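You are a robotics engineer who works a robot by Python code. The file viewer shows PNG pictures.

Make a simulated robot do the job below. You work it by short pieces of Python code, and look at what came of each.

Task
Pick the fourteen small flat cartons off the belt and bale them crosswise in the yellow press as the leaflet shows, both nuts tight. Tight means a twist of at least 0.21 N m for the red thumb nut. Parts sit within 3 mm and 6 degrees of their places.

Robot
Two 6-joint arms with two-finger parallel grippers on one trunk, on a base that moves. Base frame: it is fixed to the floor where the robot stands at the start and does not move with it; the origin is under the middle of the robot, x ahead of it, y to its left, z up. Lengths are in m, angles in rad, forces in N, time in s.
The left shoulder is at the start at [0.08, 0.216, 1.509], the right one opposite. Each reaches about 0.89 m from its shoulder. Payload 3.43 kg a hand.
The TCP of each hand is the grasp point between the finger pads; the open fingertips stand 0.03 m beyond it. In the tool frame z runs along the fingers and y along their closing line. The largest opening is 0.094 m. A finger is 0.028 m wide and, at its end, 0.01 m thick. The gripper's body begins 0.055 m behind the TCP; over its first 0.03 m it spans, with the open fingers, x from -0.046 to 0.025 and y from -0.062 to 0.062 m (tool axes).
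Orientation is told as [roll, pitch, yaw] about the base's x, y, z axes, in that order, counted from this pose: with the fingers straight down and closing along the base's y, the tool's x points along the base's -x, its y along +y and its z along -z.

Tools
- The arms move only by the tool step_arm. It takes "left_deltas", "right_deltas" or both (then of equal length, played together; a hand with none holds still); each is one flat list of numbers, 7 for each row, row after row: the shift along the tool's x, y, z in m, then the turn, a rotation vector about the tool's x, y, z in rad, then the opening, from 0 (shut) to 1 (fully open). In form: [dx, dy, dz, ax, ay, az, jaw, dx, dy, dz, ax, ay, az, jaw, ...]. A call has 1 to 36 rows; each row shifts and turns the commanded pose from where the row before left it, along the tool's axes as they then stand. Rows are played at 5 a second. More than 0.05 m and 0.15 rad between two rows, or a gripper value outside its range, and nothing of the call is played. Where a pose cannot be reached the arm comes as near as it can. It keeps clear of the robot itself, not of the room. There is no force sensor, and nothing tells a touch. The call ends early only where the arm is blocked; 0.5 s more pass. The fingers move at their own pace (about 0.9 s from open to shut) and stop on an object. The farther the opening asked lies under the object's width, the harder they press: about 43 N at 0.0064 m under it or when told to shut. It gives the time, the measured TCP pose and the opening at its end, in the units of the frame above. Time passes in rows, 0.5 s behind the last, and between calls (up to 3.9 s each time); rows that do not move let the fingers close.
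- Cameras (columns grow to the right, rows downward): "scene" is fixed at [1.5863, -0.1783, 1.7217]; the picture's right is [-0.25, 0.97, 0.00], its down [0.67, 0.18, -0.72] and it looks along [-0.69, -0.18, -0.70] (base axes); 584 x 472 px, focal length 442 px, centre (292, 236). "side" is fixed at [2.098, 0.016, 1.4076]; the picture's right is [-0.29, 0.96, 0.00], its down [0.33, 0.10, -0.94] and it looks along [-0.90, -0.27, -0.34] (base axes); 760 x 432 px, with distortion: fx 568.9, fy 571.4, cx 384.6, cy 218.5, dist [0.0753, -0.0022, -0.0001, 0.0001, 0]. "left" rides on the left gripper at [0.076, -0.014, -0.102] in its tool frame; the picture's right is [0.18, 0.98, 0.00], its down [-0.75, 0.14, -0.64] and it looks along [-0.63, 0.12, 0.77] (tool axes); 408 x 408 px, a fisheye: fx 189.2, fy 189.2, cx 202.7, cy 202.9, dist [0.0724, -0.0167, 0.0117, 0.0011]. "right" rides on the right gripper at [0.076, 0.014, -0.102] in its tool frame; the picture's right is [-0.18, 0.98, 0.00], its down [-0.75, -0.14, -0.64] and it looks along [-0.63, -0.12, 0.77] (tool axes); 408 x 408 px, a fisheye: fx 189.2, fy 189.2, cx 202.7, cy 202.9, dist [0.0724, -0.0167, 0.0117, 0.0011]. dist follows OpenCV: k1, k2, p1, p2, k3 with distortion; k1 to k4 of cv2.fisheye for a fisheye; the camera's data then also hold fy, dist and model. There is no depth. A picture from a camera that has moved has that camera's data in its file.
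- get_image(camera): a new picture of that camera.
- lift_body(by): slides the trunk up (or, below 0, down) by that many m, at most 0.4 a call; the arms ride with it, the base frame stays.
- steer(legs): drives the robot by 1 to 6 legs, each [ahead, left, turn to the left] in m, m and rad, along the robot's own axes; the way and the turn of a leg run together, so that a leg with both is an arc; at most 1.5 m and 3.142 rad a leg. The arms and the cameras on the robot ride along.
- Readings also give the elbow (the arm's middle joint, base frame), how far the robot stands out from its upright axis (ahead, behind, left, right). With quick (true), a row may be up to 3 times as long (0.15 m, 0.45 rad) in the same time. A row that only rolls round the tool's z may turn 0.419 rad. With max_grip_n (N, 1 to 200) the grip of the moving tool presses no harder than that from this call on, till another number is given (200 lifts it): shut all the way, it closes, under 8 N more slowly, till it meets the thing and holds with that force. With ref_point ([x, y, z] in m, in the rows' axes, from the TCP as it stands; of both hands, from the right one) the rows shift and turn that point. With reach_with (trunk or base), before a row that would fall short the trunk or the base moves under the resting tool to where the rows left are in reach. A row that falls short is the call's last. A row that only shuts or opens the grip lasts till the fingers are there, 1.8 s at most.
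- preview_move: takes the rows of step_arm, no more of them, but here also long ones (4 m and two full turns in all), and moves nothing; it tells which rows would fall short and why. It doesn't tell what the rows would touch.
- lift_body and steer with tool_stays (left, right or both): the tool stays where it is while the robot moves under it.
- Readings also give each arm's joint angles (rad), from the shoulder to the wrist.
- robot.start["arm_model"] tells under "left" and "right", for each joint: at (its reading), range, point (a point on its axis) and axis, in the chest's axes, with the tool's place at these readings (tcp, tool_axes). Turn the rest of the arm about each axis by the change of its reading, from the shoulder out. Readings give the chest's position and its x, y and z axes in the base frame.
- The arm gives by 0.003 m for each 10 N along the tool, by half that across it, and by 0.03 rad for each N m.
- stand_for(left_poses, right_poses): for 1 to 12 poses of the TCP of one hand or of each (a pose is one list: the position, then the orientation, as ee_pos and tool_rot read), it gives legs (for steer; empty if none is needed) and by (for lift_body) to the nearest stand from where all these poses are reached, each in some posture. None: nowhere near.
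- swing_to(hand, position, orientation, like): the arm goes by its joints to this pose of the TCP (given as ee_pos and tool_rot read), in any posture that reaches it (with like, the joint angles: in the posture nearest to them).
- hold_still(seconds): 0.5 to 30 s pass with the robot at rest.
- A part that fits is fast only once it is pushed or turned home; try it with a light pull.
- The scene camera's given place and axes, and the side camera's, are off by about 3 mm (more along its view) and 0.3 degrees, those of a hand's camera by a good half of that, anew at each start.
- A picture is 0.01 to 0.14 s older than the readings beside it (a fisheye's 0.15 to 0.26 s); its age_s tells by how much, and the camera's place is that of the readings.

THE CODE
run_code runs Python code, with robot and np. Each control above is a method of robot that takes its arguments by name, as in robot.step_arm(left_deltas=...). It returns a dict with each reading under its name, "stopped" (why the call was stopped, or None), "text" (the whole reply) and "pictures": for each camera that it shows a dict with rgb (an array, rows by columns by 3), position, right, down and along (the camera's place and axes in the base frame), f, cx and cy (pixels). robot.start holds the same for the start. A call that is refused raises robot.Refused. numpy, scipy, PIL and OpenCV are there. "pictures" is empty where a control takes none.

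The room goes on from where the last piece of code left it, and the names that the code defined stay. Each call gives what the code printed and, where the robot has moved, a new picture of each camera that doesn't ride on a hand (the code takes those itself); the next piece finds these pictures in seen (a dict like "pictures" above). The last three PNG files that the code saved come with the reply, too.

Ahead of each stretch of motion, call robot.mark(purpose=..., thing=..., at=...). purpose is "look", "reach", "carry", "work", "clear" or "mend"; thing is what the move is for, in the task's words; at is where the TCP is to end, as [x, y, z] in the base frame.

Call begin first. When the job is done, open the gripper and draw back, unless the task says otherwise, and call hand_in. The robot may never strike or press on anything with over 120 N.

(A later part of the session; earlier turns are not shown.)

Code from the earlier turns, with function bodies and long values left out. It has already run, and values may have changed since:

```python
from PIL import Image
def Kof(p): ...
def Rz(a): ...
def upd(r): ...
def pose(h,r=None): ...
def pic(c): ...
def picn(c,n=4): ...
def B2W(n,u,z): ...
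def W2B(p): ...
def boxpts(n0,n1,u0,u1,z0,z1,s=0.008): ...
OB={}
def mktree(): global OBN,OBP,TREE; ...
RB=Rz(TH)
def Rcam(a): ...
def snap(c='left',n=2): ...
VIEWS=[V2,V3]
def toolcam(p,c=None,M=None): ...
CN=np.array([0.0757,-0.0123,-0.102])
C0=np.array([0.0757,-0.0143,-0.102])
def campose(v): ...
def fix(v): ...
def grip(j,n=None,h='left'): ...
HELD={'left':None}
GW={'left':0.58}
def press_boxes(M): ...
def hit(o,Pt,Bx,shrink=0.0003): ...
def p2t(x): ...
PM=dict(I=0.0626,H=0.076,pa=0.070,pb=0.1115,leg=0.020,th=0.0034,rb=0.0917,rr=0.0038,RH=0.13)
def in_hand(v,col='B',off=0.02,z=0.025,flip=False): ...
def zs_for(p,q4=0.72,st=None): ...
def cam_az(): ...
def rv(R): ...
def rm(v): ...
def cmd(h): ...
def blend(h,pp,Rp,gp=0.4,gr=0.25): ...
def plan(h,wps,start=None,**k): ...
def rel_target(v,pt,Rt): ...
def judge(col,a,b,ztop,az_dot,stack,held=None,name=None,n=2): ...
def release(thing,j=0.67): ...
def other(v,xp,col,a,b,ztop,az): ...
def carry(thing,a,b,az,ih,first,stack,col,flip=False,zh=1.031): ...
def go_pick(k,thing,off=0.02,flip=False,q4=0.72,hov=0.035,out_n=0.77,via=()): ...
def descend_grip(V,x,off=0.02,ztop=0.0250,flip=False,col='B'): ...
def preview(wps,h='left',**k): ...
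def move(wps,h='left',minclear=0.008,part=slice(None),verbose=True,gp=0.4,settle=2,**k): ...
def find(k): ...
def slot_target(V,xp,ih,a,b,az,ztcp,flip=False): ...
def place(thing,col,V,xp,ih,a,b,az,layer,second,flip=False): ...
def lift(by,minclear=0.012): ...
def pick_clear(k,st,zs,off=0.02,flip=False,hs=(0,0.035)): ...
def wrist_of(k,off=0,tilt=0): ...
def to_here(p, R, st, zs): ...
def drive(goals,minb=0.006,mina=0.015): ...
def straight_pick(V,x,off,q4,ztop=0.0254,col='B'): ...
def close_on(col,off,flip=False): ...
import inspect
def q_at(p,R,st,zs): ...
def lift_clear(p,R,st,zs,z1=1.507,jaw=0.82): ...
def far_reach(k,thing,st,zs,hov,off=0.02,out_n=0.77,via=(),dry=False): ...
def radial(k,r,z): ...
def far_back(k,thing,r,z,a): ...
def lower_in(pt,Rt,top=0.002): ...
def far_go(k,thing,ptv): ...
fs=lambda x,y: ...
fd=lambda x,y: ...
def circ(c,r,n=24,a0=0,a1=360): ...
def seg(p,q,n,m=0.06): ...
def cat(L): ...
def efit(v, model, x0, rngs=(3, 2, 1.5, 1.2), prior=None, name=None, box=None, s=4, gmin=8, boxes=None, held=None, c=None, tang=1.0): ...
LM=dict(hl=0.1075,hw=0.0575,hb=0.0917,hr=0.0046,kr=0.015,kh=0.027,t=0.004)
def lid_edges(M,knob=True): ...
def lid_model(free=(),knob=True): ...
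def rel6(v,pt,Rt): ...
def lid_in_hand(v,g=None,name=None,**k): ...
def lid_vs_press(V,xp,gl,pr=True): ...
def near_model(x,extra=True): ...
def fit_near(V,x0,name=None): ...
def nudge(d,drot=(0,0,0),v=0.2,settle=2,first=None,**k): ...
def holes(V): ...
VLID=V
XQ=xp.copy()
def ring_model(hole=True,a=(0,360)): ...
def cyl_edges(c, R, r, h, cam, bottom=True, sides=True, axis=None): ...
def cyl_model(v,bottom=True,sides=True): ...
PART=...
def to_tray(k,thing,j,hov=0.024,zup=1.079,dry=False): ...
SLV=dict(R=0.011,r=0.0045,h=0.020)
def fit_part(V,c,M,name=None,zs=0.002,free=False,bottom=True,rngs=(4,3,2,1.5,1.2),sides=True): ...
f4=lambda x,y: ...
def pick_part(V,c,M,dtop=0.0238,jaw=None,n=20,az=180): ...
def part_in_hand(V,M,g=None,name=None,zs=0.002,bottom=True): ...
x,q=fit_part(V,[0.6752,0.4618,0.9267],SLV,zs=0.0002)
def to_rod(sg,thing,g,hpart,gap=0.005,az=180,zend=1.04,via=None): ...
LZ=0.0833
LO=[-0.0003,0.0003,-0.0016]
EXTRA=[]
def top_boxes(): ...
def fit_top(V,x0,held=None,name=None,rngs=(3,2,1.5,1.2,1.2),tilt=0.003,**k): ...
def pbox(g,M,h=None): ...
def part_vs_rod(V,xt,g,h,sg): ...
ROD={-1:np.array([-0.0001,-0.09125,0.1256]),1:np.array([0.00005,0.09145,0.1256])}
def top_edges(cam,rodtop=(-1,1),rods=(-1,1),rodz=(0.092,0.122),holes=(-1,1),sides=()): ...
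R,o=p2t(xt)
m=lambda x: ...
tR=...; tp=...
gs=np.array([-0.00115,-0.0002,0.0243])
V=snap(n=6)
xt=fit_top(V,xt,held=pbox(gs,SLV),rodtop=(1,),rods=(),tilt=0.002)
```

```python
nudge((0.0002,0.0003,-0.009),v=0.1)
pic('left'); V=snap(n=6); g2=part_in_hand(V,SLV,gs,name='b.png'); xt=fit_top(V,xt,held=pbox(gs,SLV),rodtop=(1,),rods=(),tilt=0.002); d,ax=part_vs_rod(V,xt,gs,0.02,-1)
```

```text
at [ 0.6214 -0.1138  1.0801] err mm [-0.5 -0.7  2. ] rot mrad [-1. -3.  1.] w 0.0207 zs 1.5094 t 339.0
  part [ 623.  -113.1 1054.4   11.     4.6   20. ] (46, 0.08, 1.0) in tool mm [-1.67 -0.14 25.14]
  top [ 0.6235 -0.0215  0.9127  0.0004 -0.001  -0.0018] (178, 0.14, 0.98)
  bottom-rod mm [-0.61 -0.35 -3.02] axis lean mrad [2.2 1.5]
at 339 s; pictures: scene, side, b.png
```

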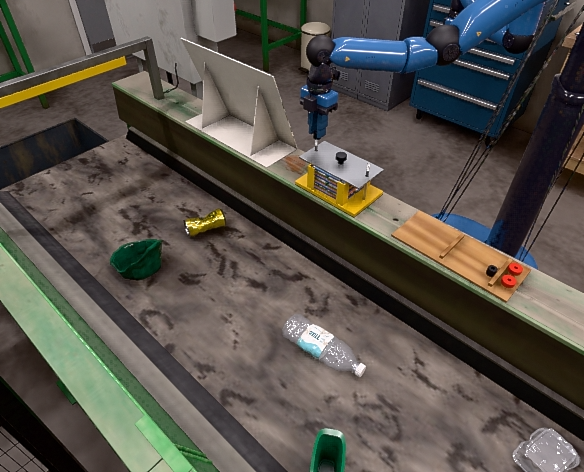

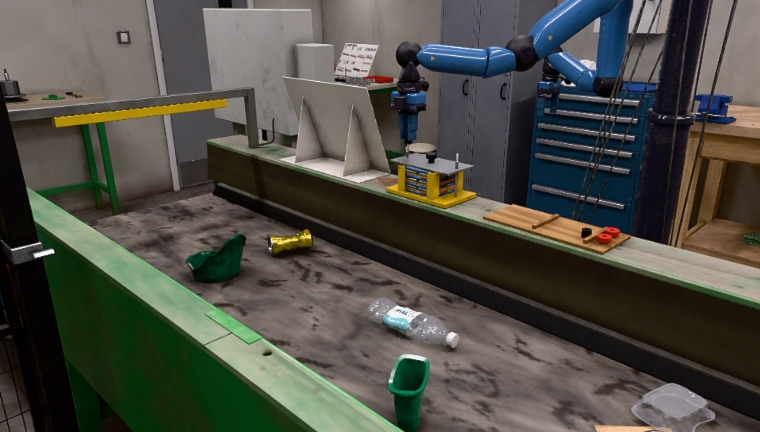

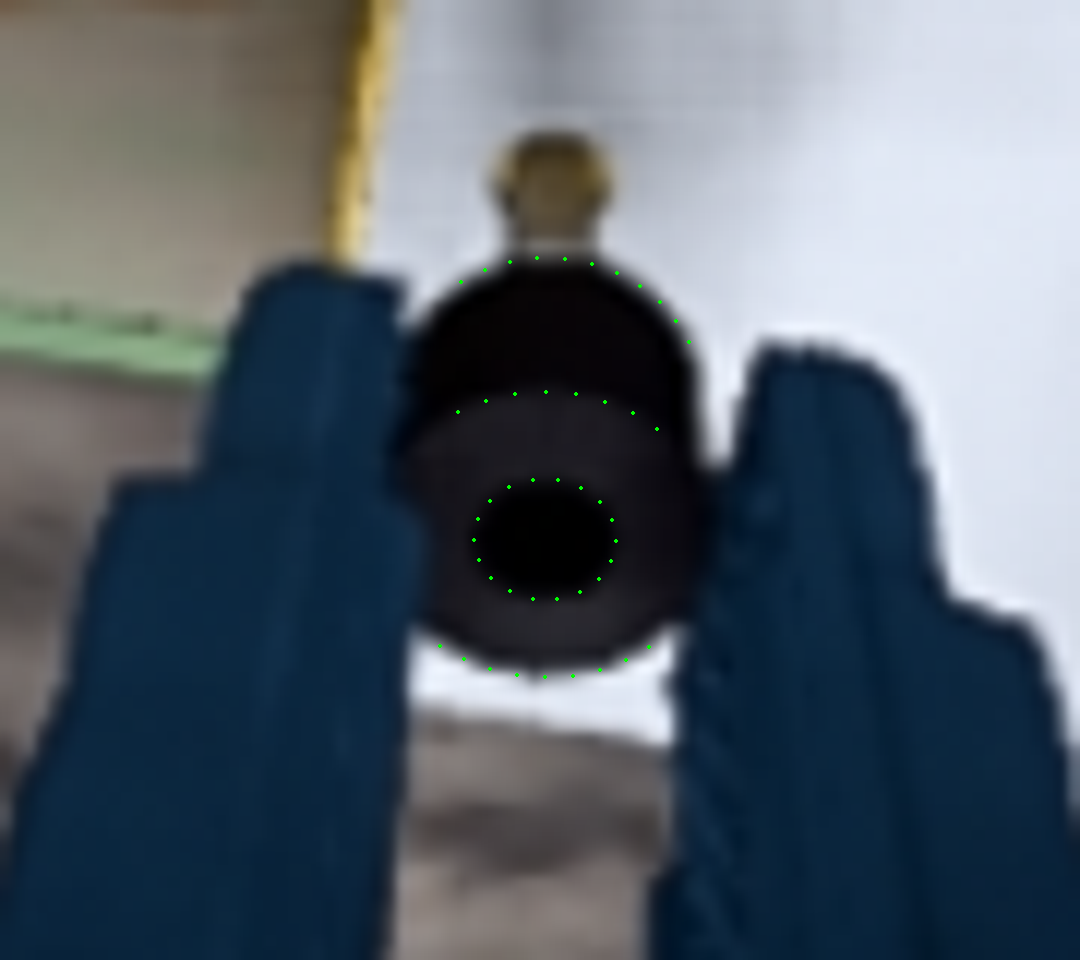

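```python
nudge((0.0003,0.0002,-0.008),v=0.15,settle=1)
pic('left'); V=snap(n=4); g2=part_in_hand(V,SLV,gs); xt=fit_top(V,xt,held=pbox(gs,SLV),rodtop=(1,),rods=(),holes=(1,),tilt=0.002); d,ax=part_vs_rod(V,xt,gs,0.02,-1)
assert d[2]<-0.008
nudge((-0.5*d[0],-0.5*d[1],-(0.0423+d[2])+0.0002),v=0.25)
pic('left'); V=snap(n=4); g2=part_in_hand(V,SLV,gs,name='b.png'); xt=fit_top(V,xt,held=pbox(gs,SLV),rodtop=(1,),rods=(),holes=(1,),tilt=0.002); d,ax=part_vs_rod(V,xt,gs,0.02,-1)
```

```text
at [ 0.6211 -0.1134  1.0695] err mm [-1.1 -0.5 -0.6] rot mrad [ 3.  2. -2.] w 0.0198 zs 1.5097 t 340.7
  part [ 616.  -114.9 1056.1   11.     4.9   20. ] (24, 0.12, 0.96) in tool mm [ 6.19 -1.19 12.26]
  top [ 0.6244 -0.0237  0.9134  0.0011 -0.0017  0.0014] (163, 0.18, 1.0)
  bottom-rod mm [ -0.98   1.23 -14.81] axis lean mrad [-3.8  1.6]
  at [ 0.6221 -0.1135  1.0414] err mm [-0.6 -0.  -1.4] rot mrad [ 3. -0. -1.] w 0.0197 zs 1.5083 t 342.4
  part [ 624.4 -115.3 1019.4   11.     4.6   20.1] (20, 0.17, 0.8) in tool mm [-0.54 -1.37 22.22]
  top [ 0.6247 -0.0228  0.9131  0.0064  0.0006 -0.0002] (163, 0.15, 0.98)
  bottom-rod mm [  0.37   0.56 -40.82] axis lean mrad [-0.  -3.5]
at 342 s; pictures: scene, side, b.png
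```

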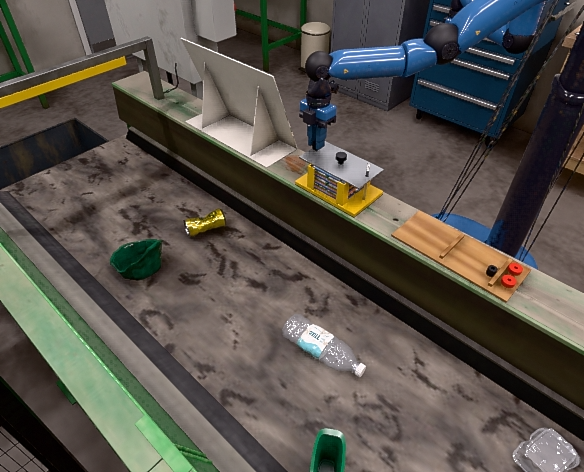

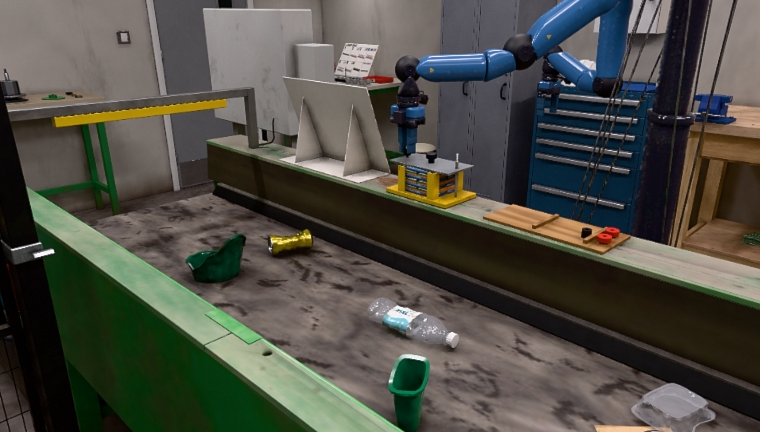

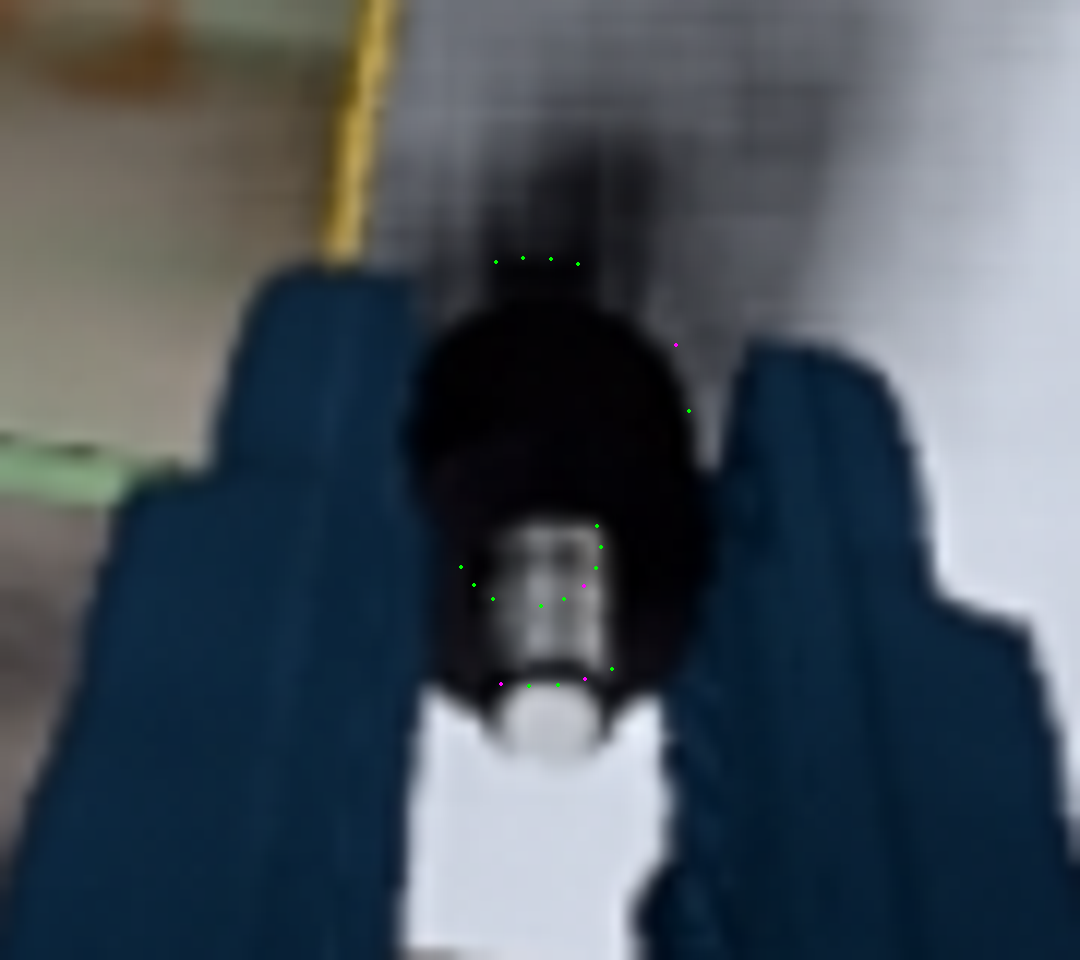

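```python
im=Image.new('RGB',(1600,900))
for k,w in enumerate(VIEWS[-4:]):
    a=(np.clip((w['rgb'][125:215,175:225]/255.)**0.5,0,1)*255).astype(np.uint8); im.paste(Image.fromarray(a).resize((400,720),Image.BICUBIC),(400*k,0))
im.crop((0,0,1600,720)).save('a.png')
pd2=picn('side',8); Image.fromarray(pd2['rgb'][125:185,380:480]).resize((1400,840),Image.BICUBIC).save('b.png')
R,o=p2t(xt)
m=lambda x:(lambda P_,D:(P_@R.T+o,D@R.T))(*circ((x[0],x[1],0.1256),x[2],24))
print('rod top',efit(V,m,[0,-0.0914,0.003],rngs=(2.5,1.5,1),tang=0.3,prior=lambda x:[(x[2]-0.0029)*3e3],name='c.png',box=(180,155,220,205),s=20,c=fix(V),held=None))
```

```text
rod top (array([ 0.0002, -0.0901,  0.0032]), (21, 0.17, 0.9))
at 342 s; pictures: a.png, b.png, c.png
```

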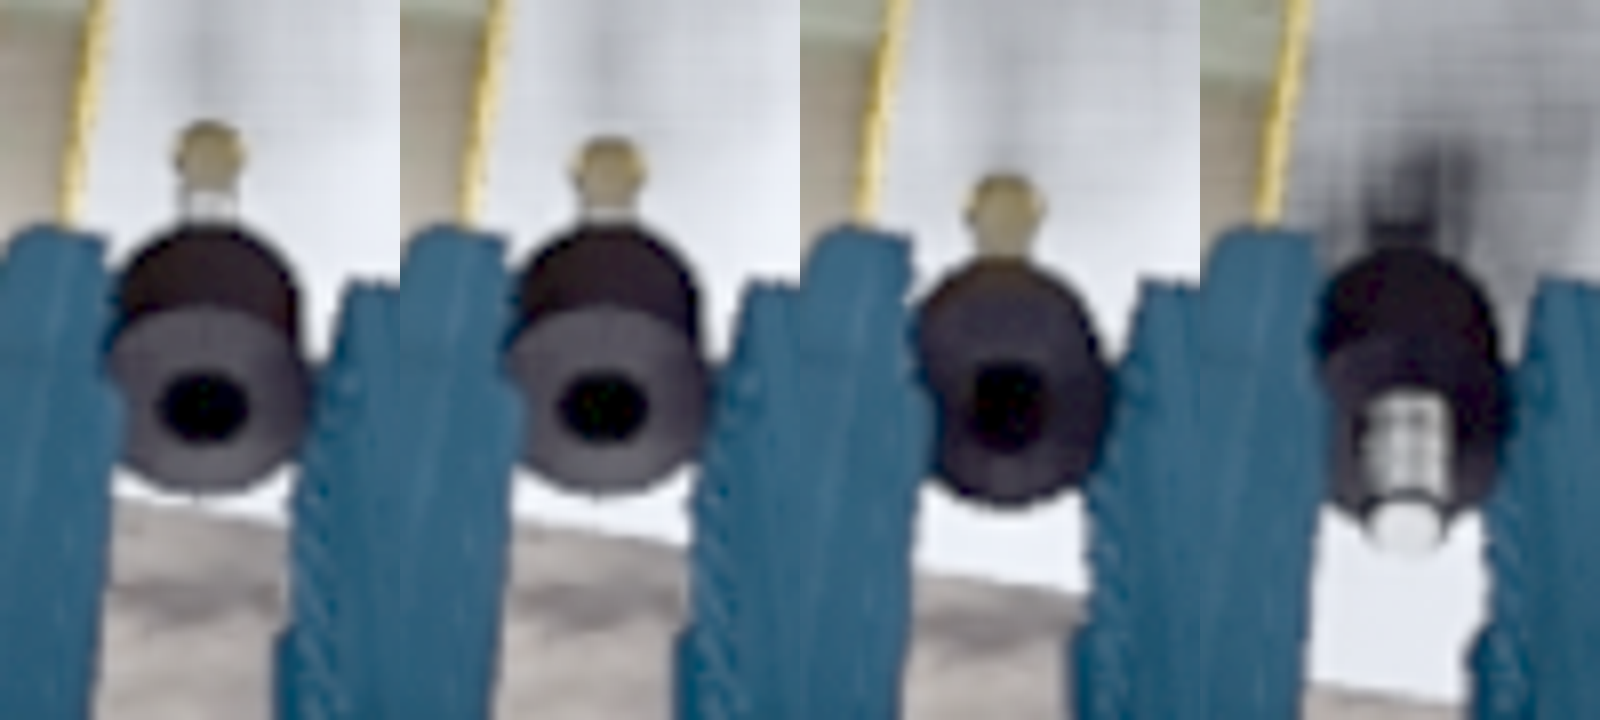

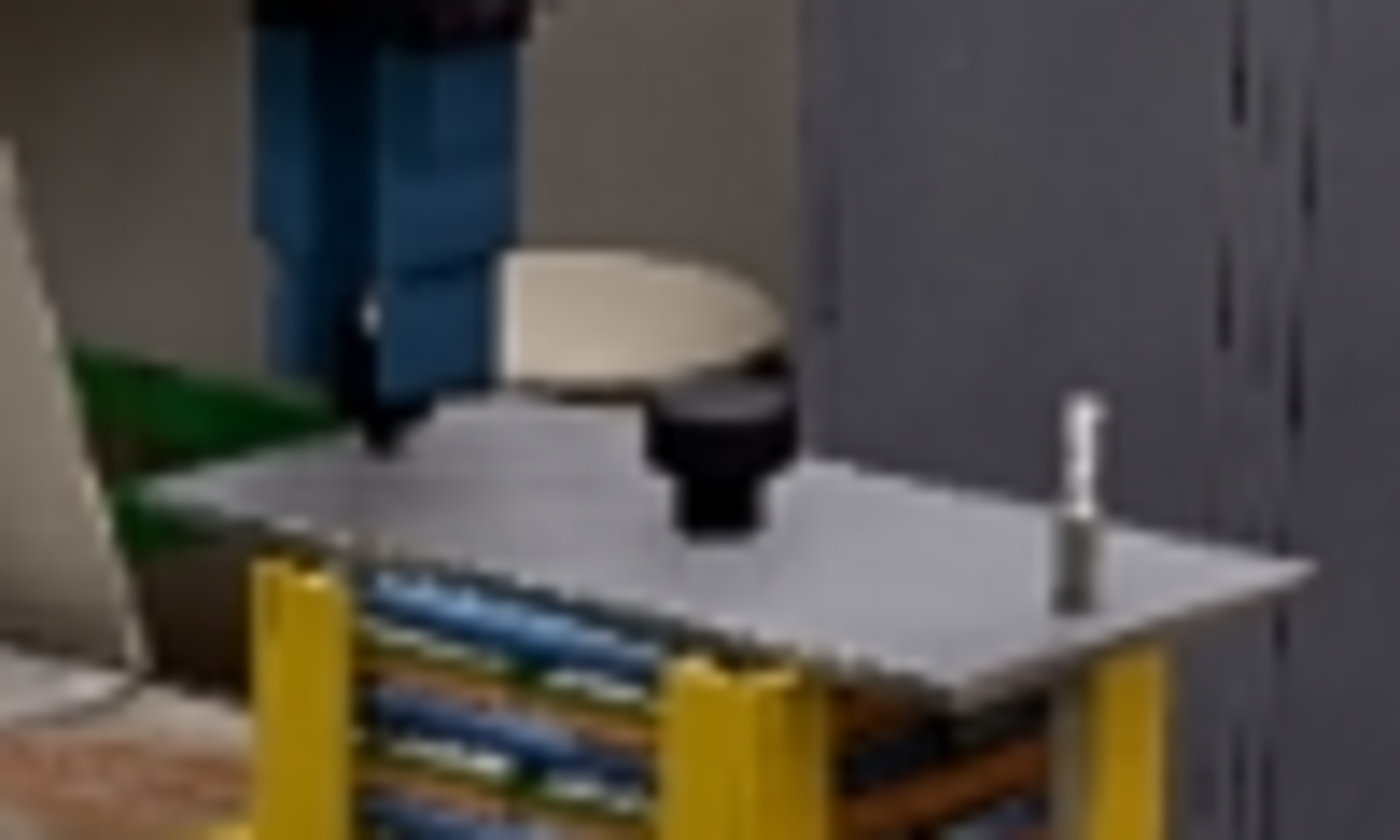

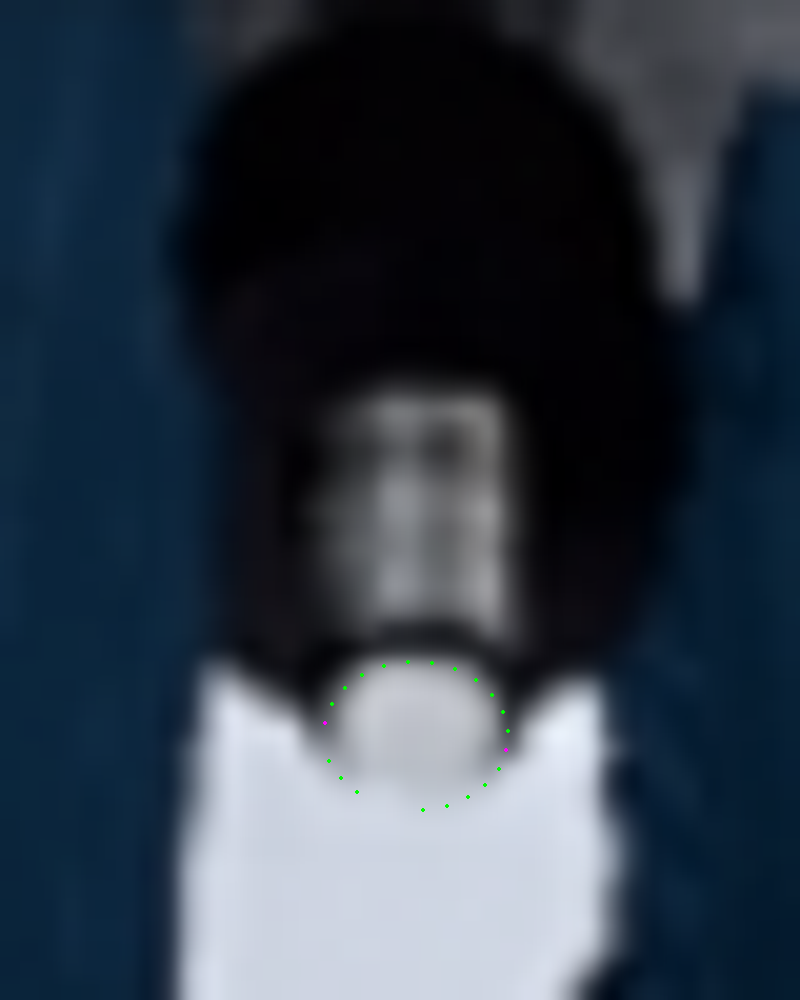

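```python
nudge((0,0,-0.006),v=0.2,settle=0)
robot.mark(purpose='clear',thing='first sleeve',at=[float(x) for x in pose('left')[0]+[0,0,0.045]])
grip(0.36); HELD['left']=None; GW['left']=0; upd(robot.hold_still(seconds=0.5))
V=snap(n=8); VSL1=V
SLBOX=lambda s:[[-.012,s*.0914-.012,LZ],[.012,s*.0914+.012,LZ+.021]]
EXTRA[:]=[SLBOX(-1)]
xt=fit_top(V,xt,rodtop=(-1,1),rods=(),holes=(1,),tilt=0.002,name='a.png')
a=(np.clip((V['rgb'][125:215,165:235]/255.)**0.5,0,1)*255).astype(np.uint8); Image.fromarray(a).resize((840,1080),Image.BICUBIC).save('b.png')
```

```text
at [ 0.6227 -0.1136  1.0354] err mm [ 0.1 -0.2 -1.4] rot mrad [-0. -0. -1.] w 0.0197 zs 1.5083 t 343.1
  grip 0.0337 [ 0.6229 -0.1139  1.0351] None t 343.8
  top [ 0.6244 -0.0217  0.9133  0.0017 -0.0016 -0.0006] (180, 0.16, 0.96)
at 344 s; pictures: scene, side, a.png, b.png
```

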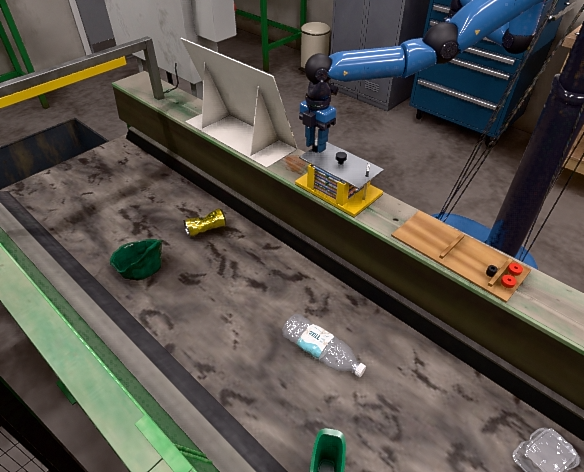

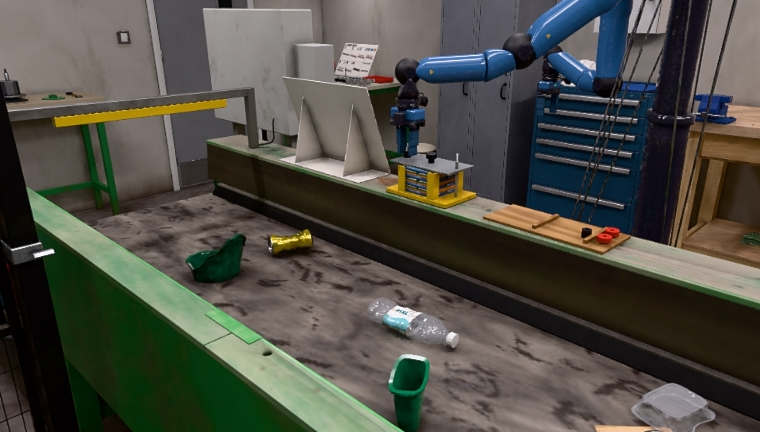

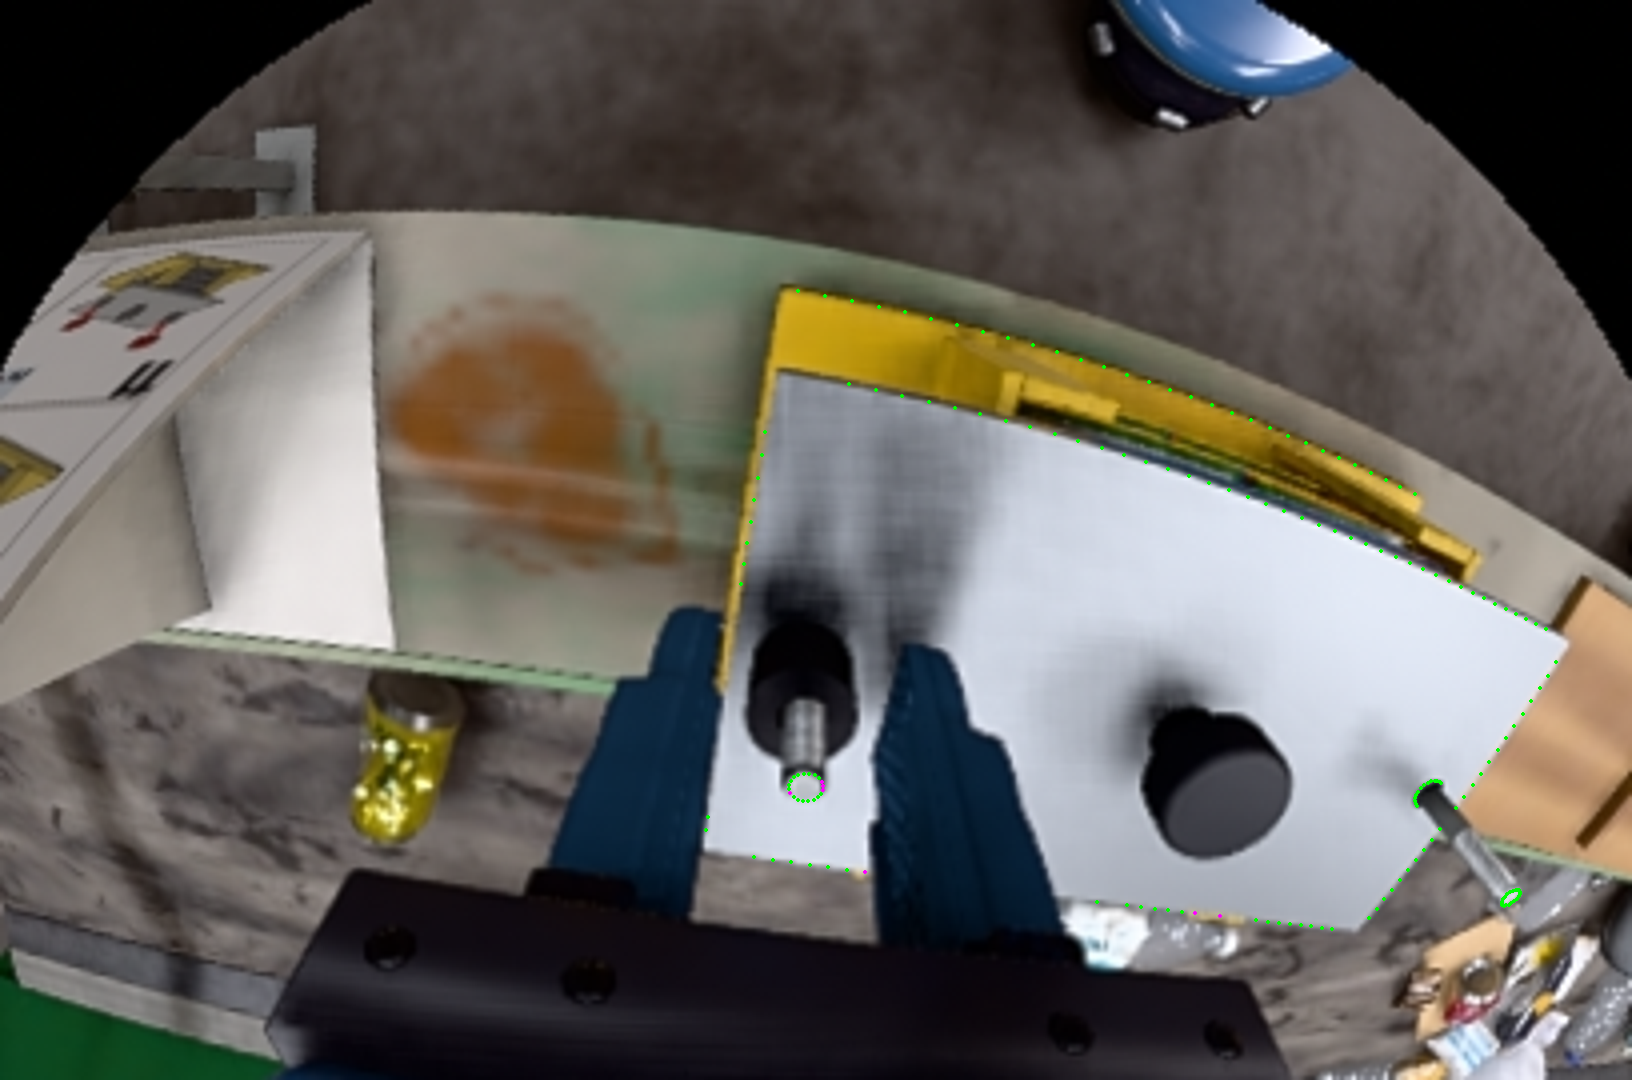

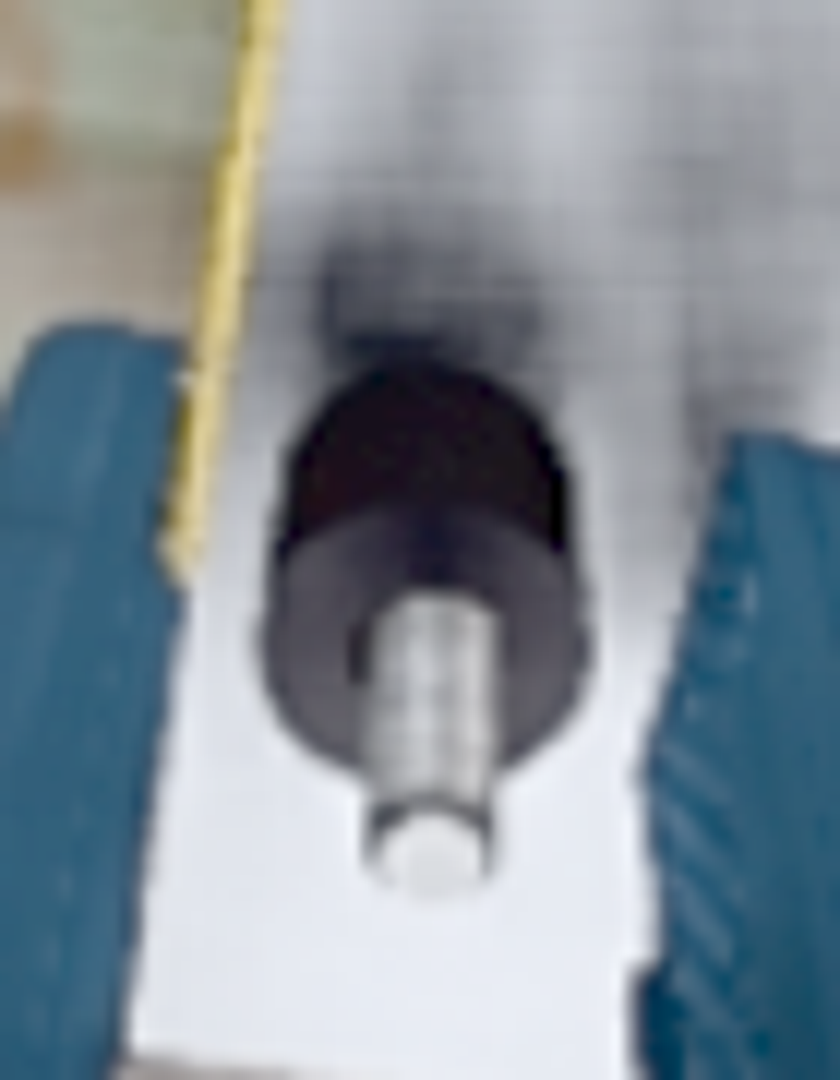

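```python
R,o=p2t(xt); camP=(fix(V)['position']-o)@R
def sl_model(x):
    P_,D=cyl_edges([x[0],x[1],LZ+x[3]],x[2],0,x[3],camP); keep=~((np.abs(P_[:,1]+0.0914)<0.006)&(P_[:,0]>0)); return P_[keep]@R.T+o,D[keep]@R.T
xs,q=efit(V,sl_model,[0,-0.0914,0.011,0.02],rngs=(2,1.5,1.2,1.2),tang=0.4,gmin=6,name='a.png',box=(170,140,230,205),s=16); print((xs*1e3).round(2),q)
tp,tR=campose(V); print('in tool',(tR.T@(R@np.r_[xs[:2],LZ+xs[3]]+o-tp)*1e3).round(2),'rod top in tool',(tR.T@(R@ROD[-1]+o-tp)*1e3).round(2))
m=lambda x:(lambda P_,D:(P_@R.T+o,D@R.T))(*circ((x[0],x[1],0.1256),x[2],16,90,270))
print('rod top',efit(V,m,[0,-0.0914,0.003],rngs=(1.2,1,1),tang=0.3,prior=lambda x:[(x[2]-0.0029)*3e4]))
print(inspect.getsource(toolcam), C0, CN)
```

```text
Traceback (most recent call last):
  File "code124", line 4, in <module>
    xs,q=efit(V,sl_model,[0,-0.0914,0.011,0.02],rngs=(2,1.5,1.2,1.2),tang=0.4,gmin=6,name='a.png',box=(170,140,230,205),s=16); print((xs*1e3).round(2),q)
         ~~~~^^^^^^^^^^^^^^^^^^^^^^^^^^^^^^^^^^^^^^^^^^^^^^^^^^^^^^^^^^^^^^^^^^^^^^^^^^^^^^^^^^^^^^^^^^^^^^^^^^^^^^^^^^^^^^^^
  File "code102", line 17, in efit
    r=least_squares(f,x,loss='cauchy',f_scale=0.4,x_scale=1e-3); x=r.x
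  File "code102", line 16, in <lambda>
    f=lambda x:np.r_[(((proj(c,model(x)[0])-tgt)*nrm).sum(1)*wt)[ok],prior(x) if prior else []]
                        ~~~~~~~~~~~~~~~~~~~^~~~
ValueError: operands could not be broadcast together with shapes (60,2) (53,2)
at 344 s; pictures: none, as the robot has not moved
```

```python
P0_,_=cyl_edges([0,-0.0914,LZ+.02],.011,0,.02,camP); keep=~((np.abs(P0_[:,1]+0.0914)<0.0065)&(P0_[:,0]>0))
def sl_model(x):
    P_,D=cyl_edges([x[0],x[1],LZ+x[3]],x[2],0,x[3],camP); return P_[keep]@R.T+o,D[keep]@R.T
xs,q=efit(V,sl_model,[0,-0.0914,0.011,0.02],rngs=(2,1.5,1.2,1.2),tang=0.4,gmin=6,name='a.png',box=(170,140,230,205),s=16); print((xs*1e3).round(2),q)
tp,tR=campose(V); print('in tool',(tR.T@(R@np.r_[xs[:2],LZ+xs[3]]+o-tp)*1e3).round(2),'rod top in tool',(tR.T@(R@ROD[-1]+o-tp)*1e3).round(2))
m=lambda x:(lambda P_,D:(P_@R.T+o,D@R.T))(*circ((x[0],x[1],0.1256),x[2],16,90,270))
print('rod top',efit(V,m,[0,-0.0914,0.003],rngs=(1.2,1,1),tang=0.3,prior=lambda x:[(x[2]-0.0029)*3e4]))
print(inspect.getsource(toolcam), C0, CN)
```

```text
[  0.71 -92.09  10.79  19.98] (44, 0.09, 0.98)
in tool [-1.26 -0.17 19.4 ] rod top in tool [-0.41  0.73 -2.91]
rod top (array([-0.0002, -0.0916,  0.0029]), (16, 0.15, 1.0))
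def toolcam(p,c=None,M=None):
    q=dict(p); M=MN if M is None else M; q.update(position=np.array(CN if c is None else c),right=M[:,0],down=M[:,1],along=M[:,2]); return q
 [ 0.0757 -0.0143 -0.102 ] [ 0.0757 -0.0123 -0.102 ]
at 344 s; pictures: a.png
```

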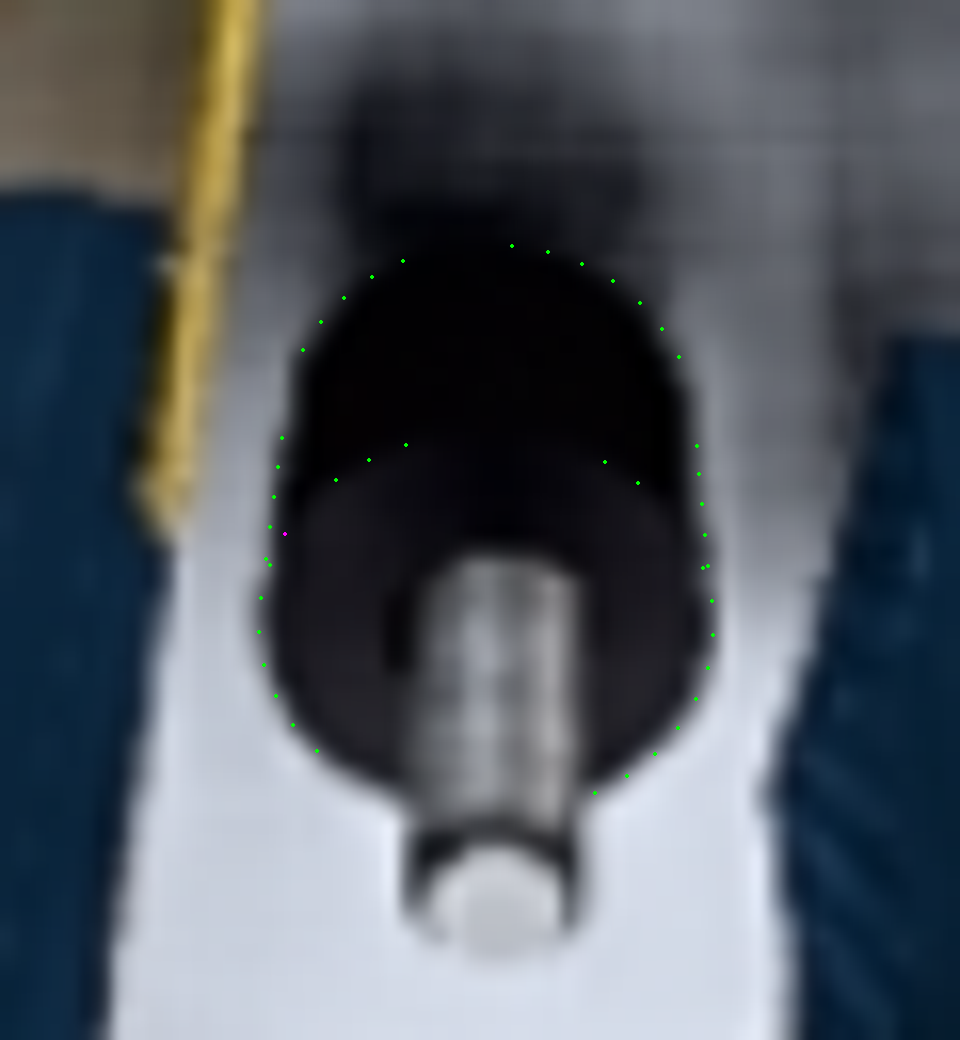

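```python
SLV.update(R=0.0108,r=0.0045); XQ=np.r_[0.6238,-0.0212,0.9129,0,0,0]
OB['small']=np.vstack([boxpts(0.58,0.66,0.492,0.52,0.909,0.924,0.006)]); mktree()
PART['s2']=np.array([0.6392,0.4623,0.928])
V=to_tray('s2','second sleeve',0.33,zup=1.080); VS2=V
x,q=fit_part(V,PART['s2'],SLV,'a.png',free=True); Image.fromarray(V['rgb'][:270]).resize((1632,1080),Image.BICUBIC).save('b.png')
assert q[2]>0.9 and abs(x[2]-0.928)<0.003
```

```text
left rows 16 ikerr 0.0001 clear 0.005 ('rods', 35) row 0 margins [0.45 1.35 9.   0.74 2.86 0.07 2.31] maxdq [0.09 0.09 0.   0.18 0.   0.1  0.09] qend [ 1.42  0.48  0.    1.13  0.   -1.61 -0.37]
  at [0.6384 0.4612 0.9736] err mm [-0.8 -1.1 -0.9] rot mrad [-2. -1. -2.] w 0.0319 zs 1.5082 t 348.2
  part [637.8 462.  928.4  10.8   4.5  19.9] (70, 0.08, 1.0) in tool mm [ 0.65  0.04 45.08]
at 348 s; pictures: scene, side, a.png, b.png
```

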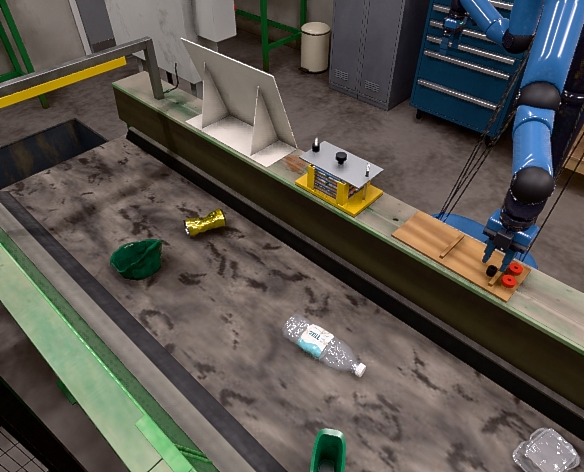

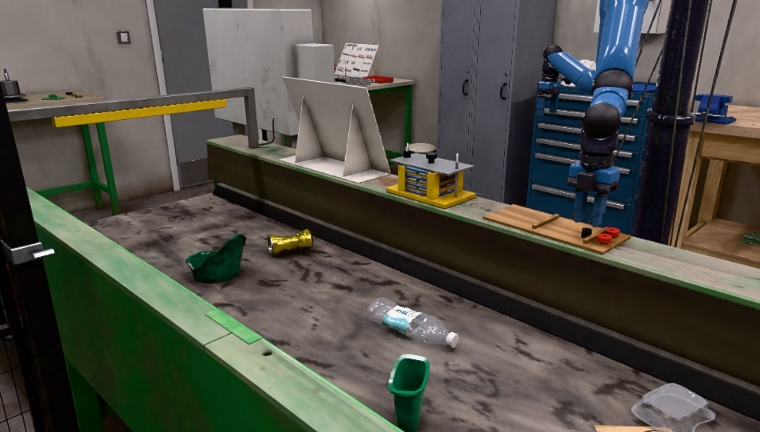

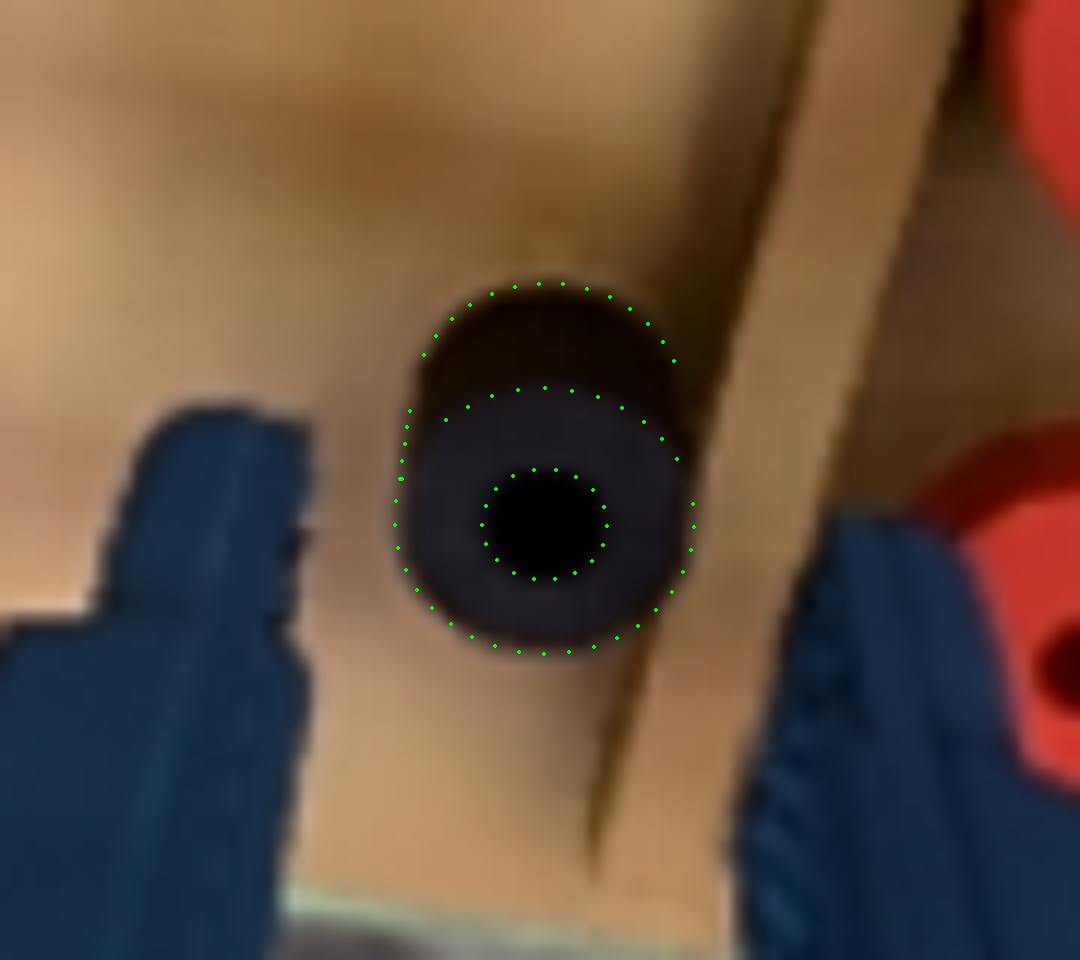

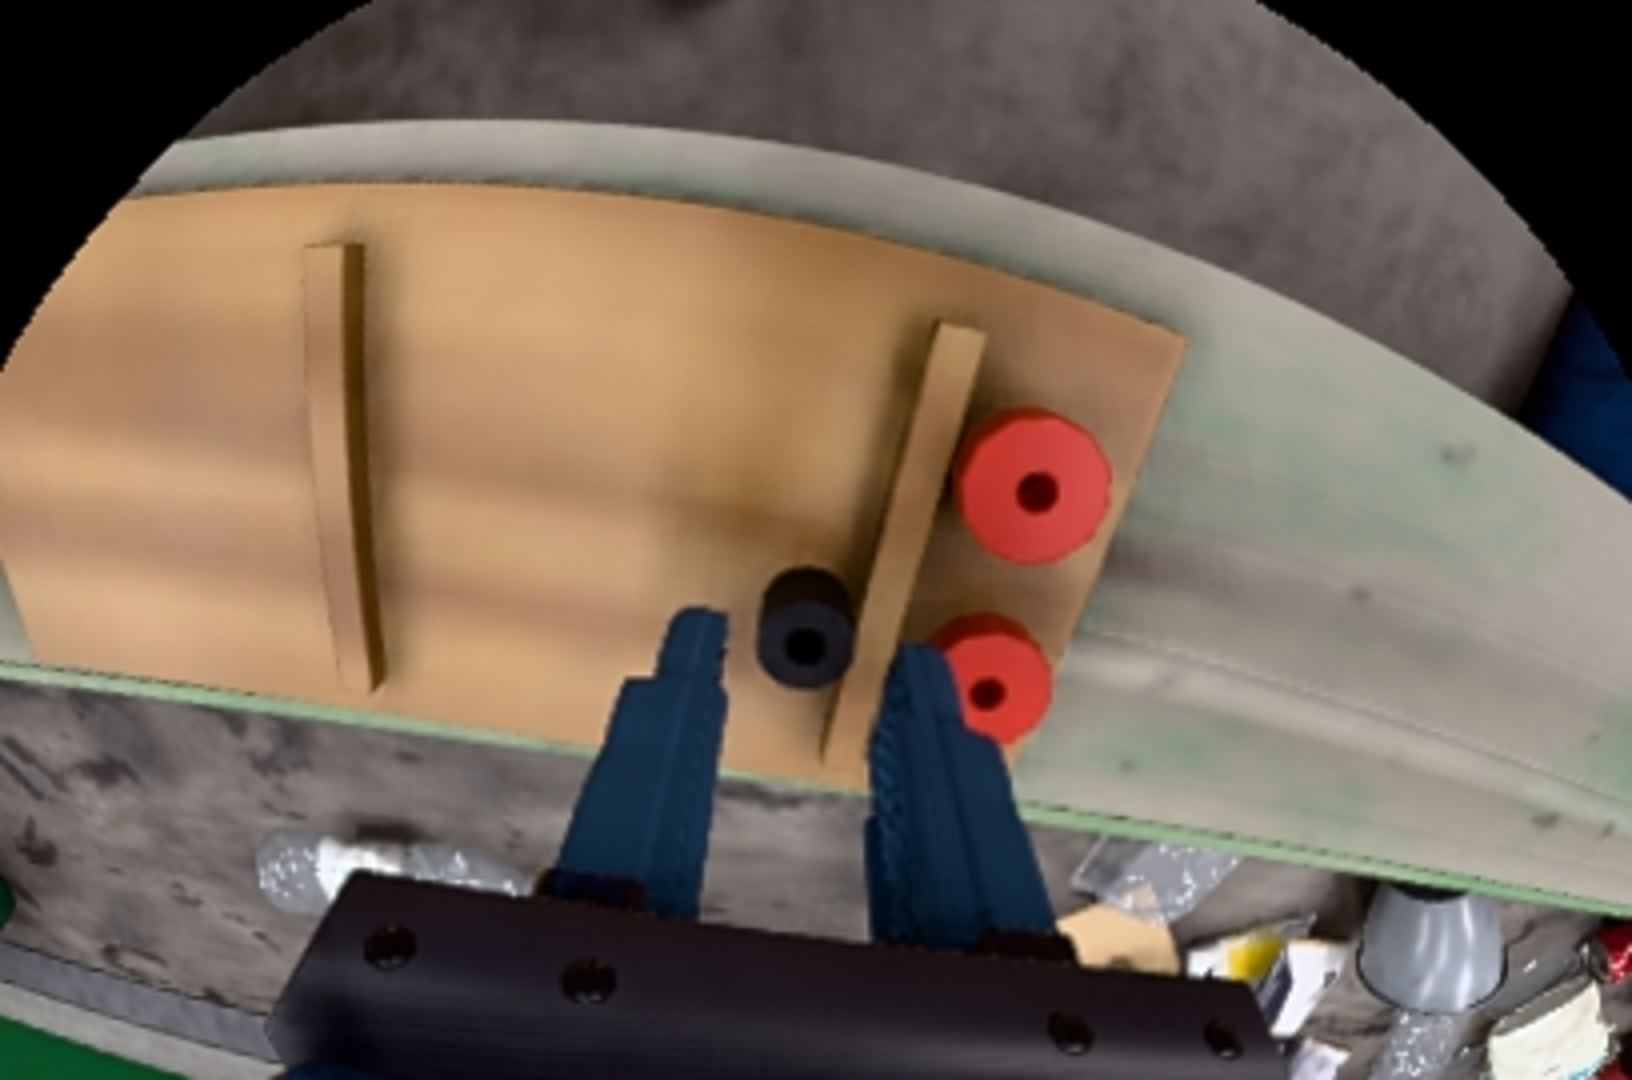

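```python
pick_part(V,x[:3],SLV,dtop=0.0228,n=15)
VG2=snap(n=6); gs=part_in_hand(VG2,SLV,np.array([0,0,0.0228]))
HELD['left']=(np.array([[gs[0],gs[1],gs[2]+0.01]]),np.array([0.010]))
V=to_rod(1,'second sleeve',gs,0.020,gap=0.005,zend=1.04)
g2=part_in_hand(V,SLV,gs,name='b.png'); xt=fit_top(V,XQ,held=pbox(gs,SLV),name='a.png',rodtop=(-1,),rods=(),holes=(1,),sides=(1,),tilt=0.002); d,ax=part_vs_rod(V,xt,gs,0.02,1)
```

```text
at [0.638  0.4641 0.9509] err mm [-0.2  2.2 -1. ] rot mrad [-3. -1. -3.] w 0.0319 zs 1.5083 t 349.2
  grip 0.0215 [0.6382 0.462  0.9507] None t 350.6
  part [639.6 462.8 927.6  10.8   4.6  20. ] (48, 0.06, 1.0) in tool mm [-0.67 -0.28 22.63]
left rows 12 ikerr 0.0001 clear 0.005 ('rods', 36) row 11 margins [0.45 1.54 9.   1.05 2.86 0.03 2.59] maxdq [0.09 0.04 0.   0.12 0.   0.1  0.09] qend [ 0.64  0.49  0.    1.47 -0.   -1.96  0.41]
  at [0.6244 0.0699 1.0844] err mm [ 1.2 -0.6 -1.7] rot mrad [-2. -1. -2.] w 0.0215 zs 1.5082 t 353.7
  part [ 626.2   68.9 1062.2   10.8    4.7   19.9] (50, 0.11, 1.0) in tool mm [-0.8  -0.33 22.78]
  top [ 0.6244 -0.0221  0.9129 -0.0004 -0.0009  0.002 ] (166, 0.15, 0.96)
  bottom-rod mm [ 1.95 -0.47  3.91] axis lean mrad [-2.  -0.5]
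at 354 s; pictures: scene, side, b.png, a.png
```

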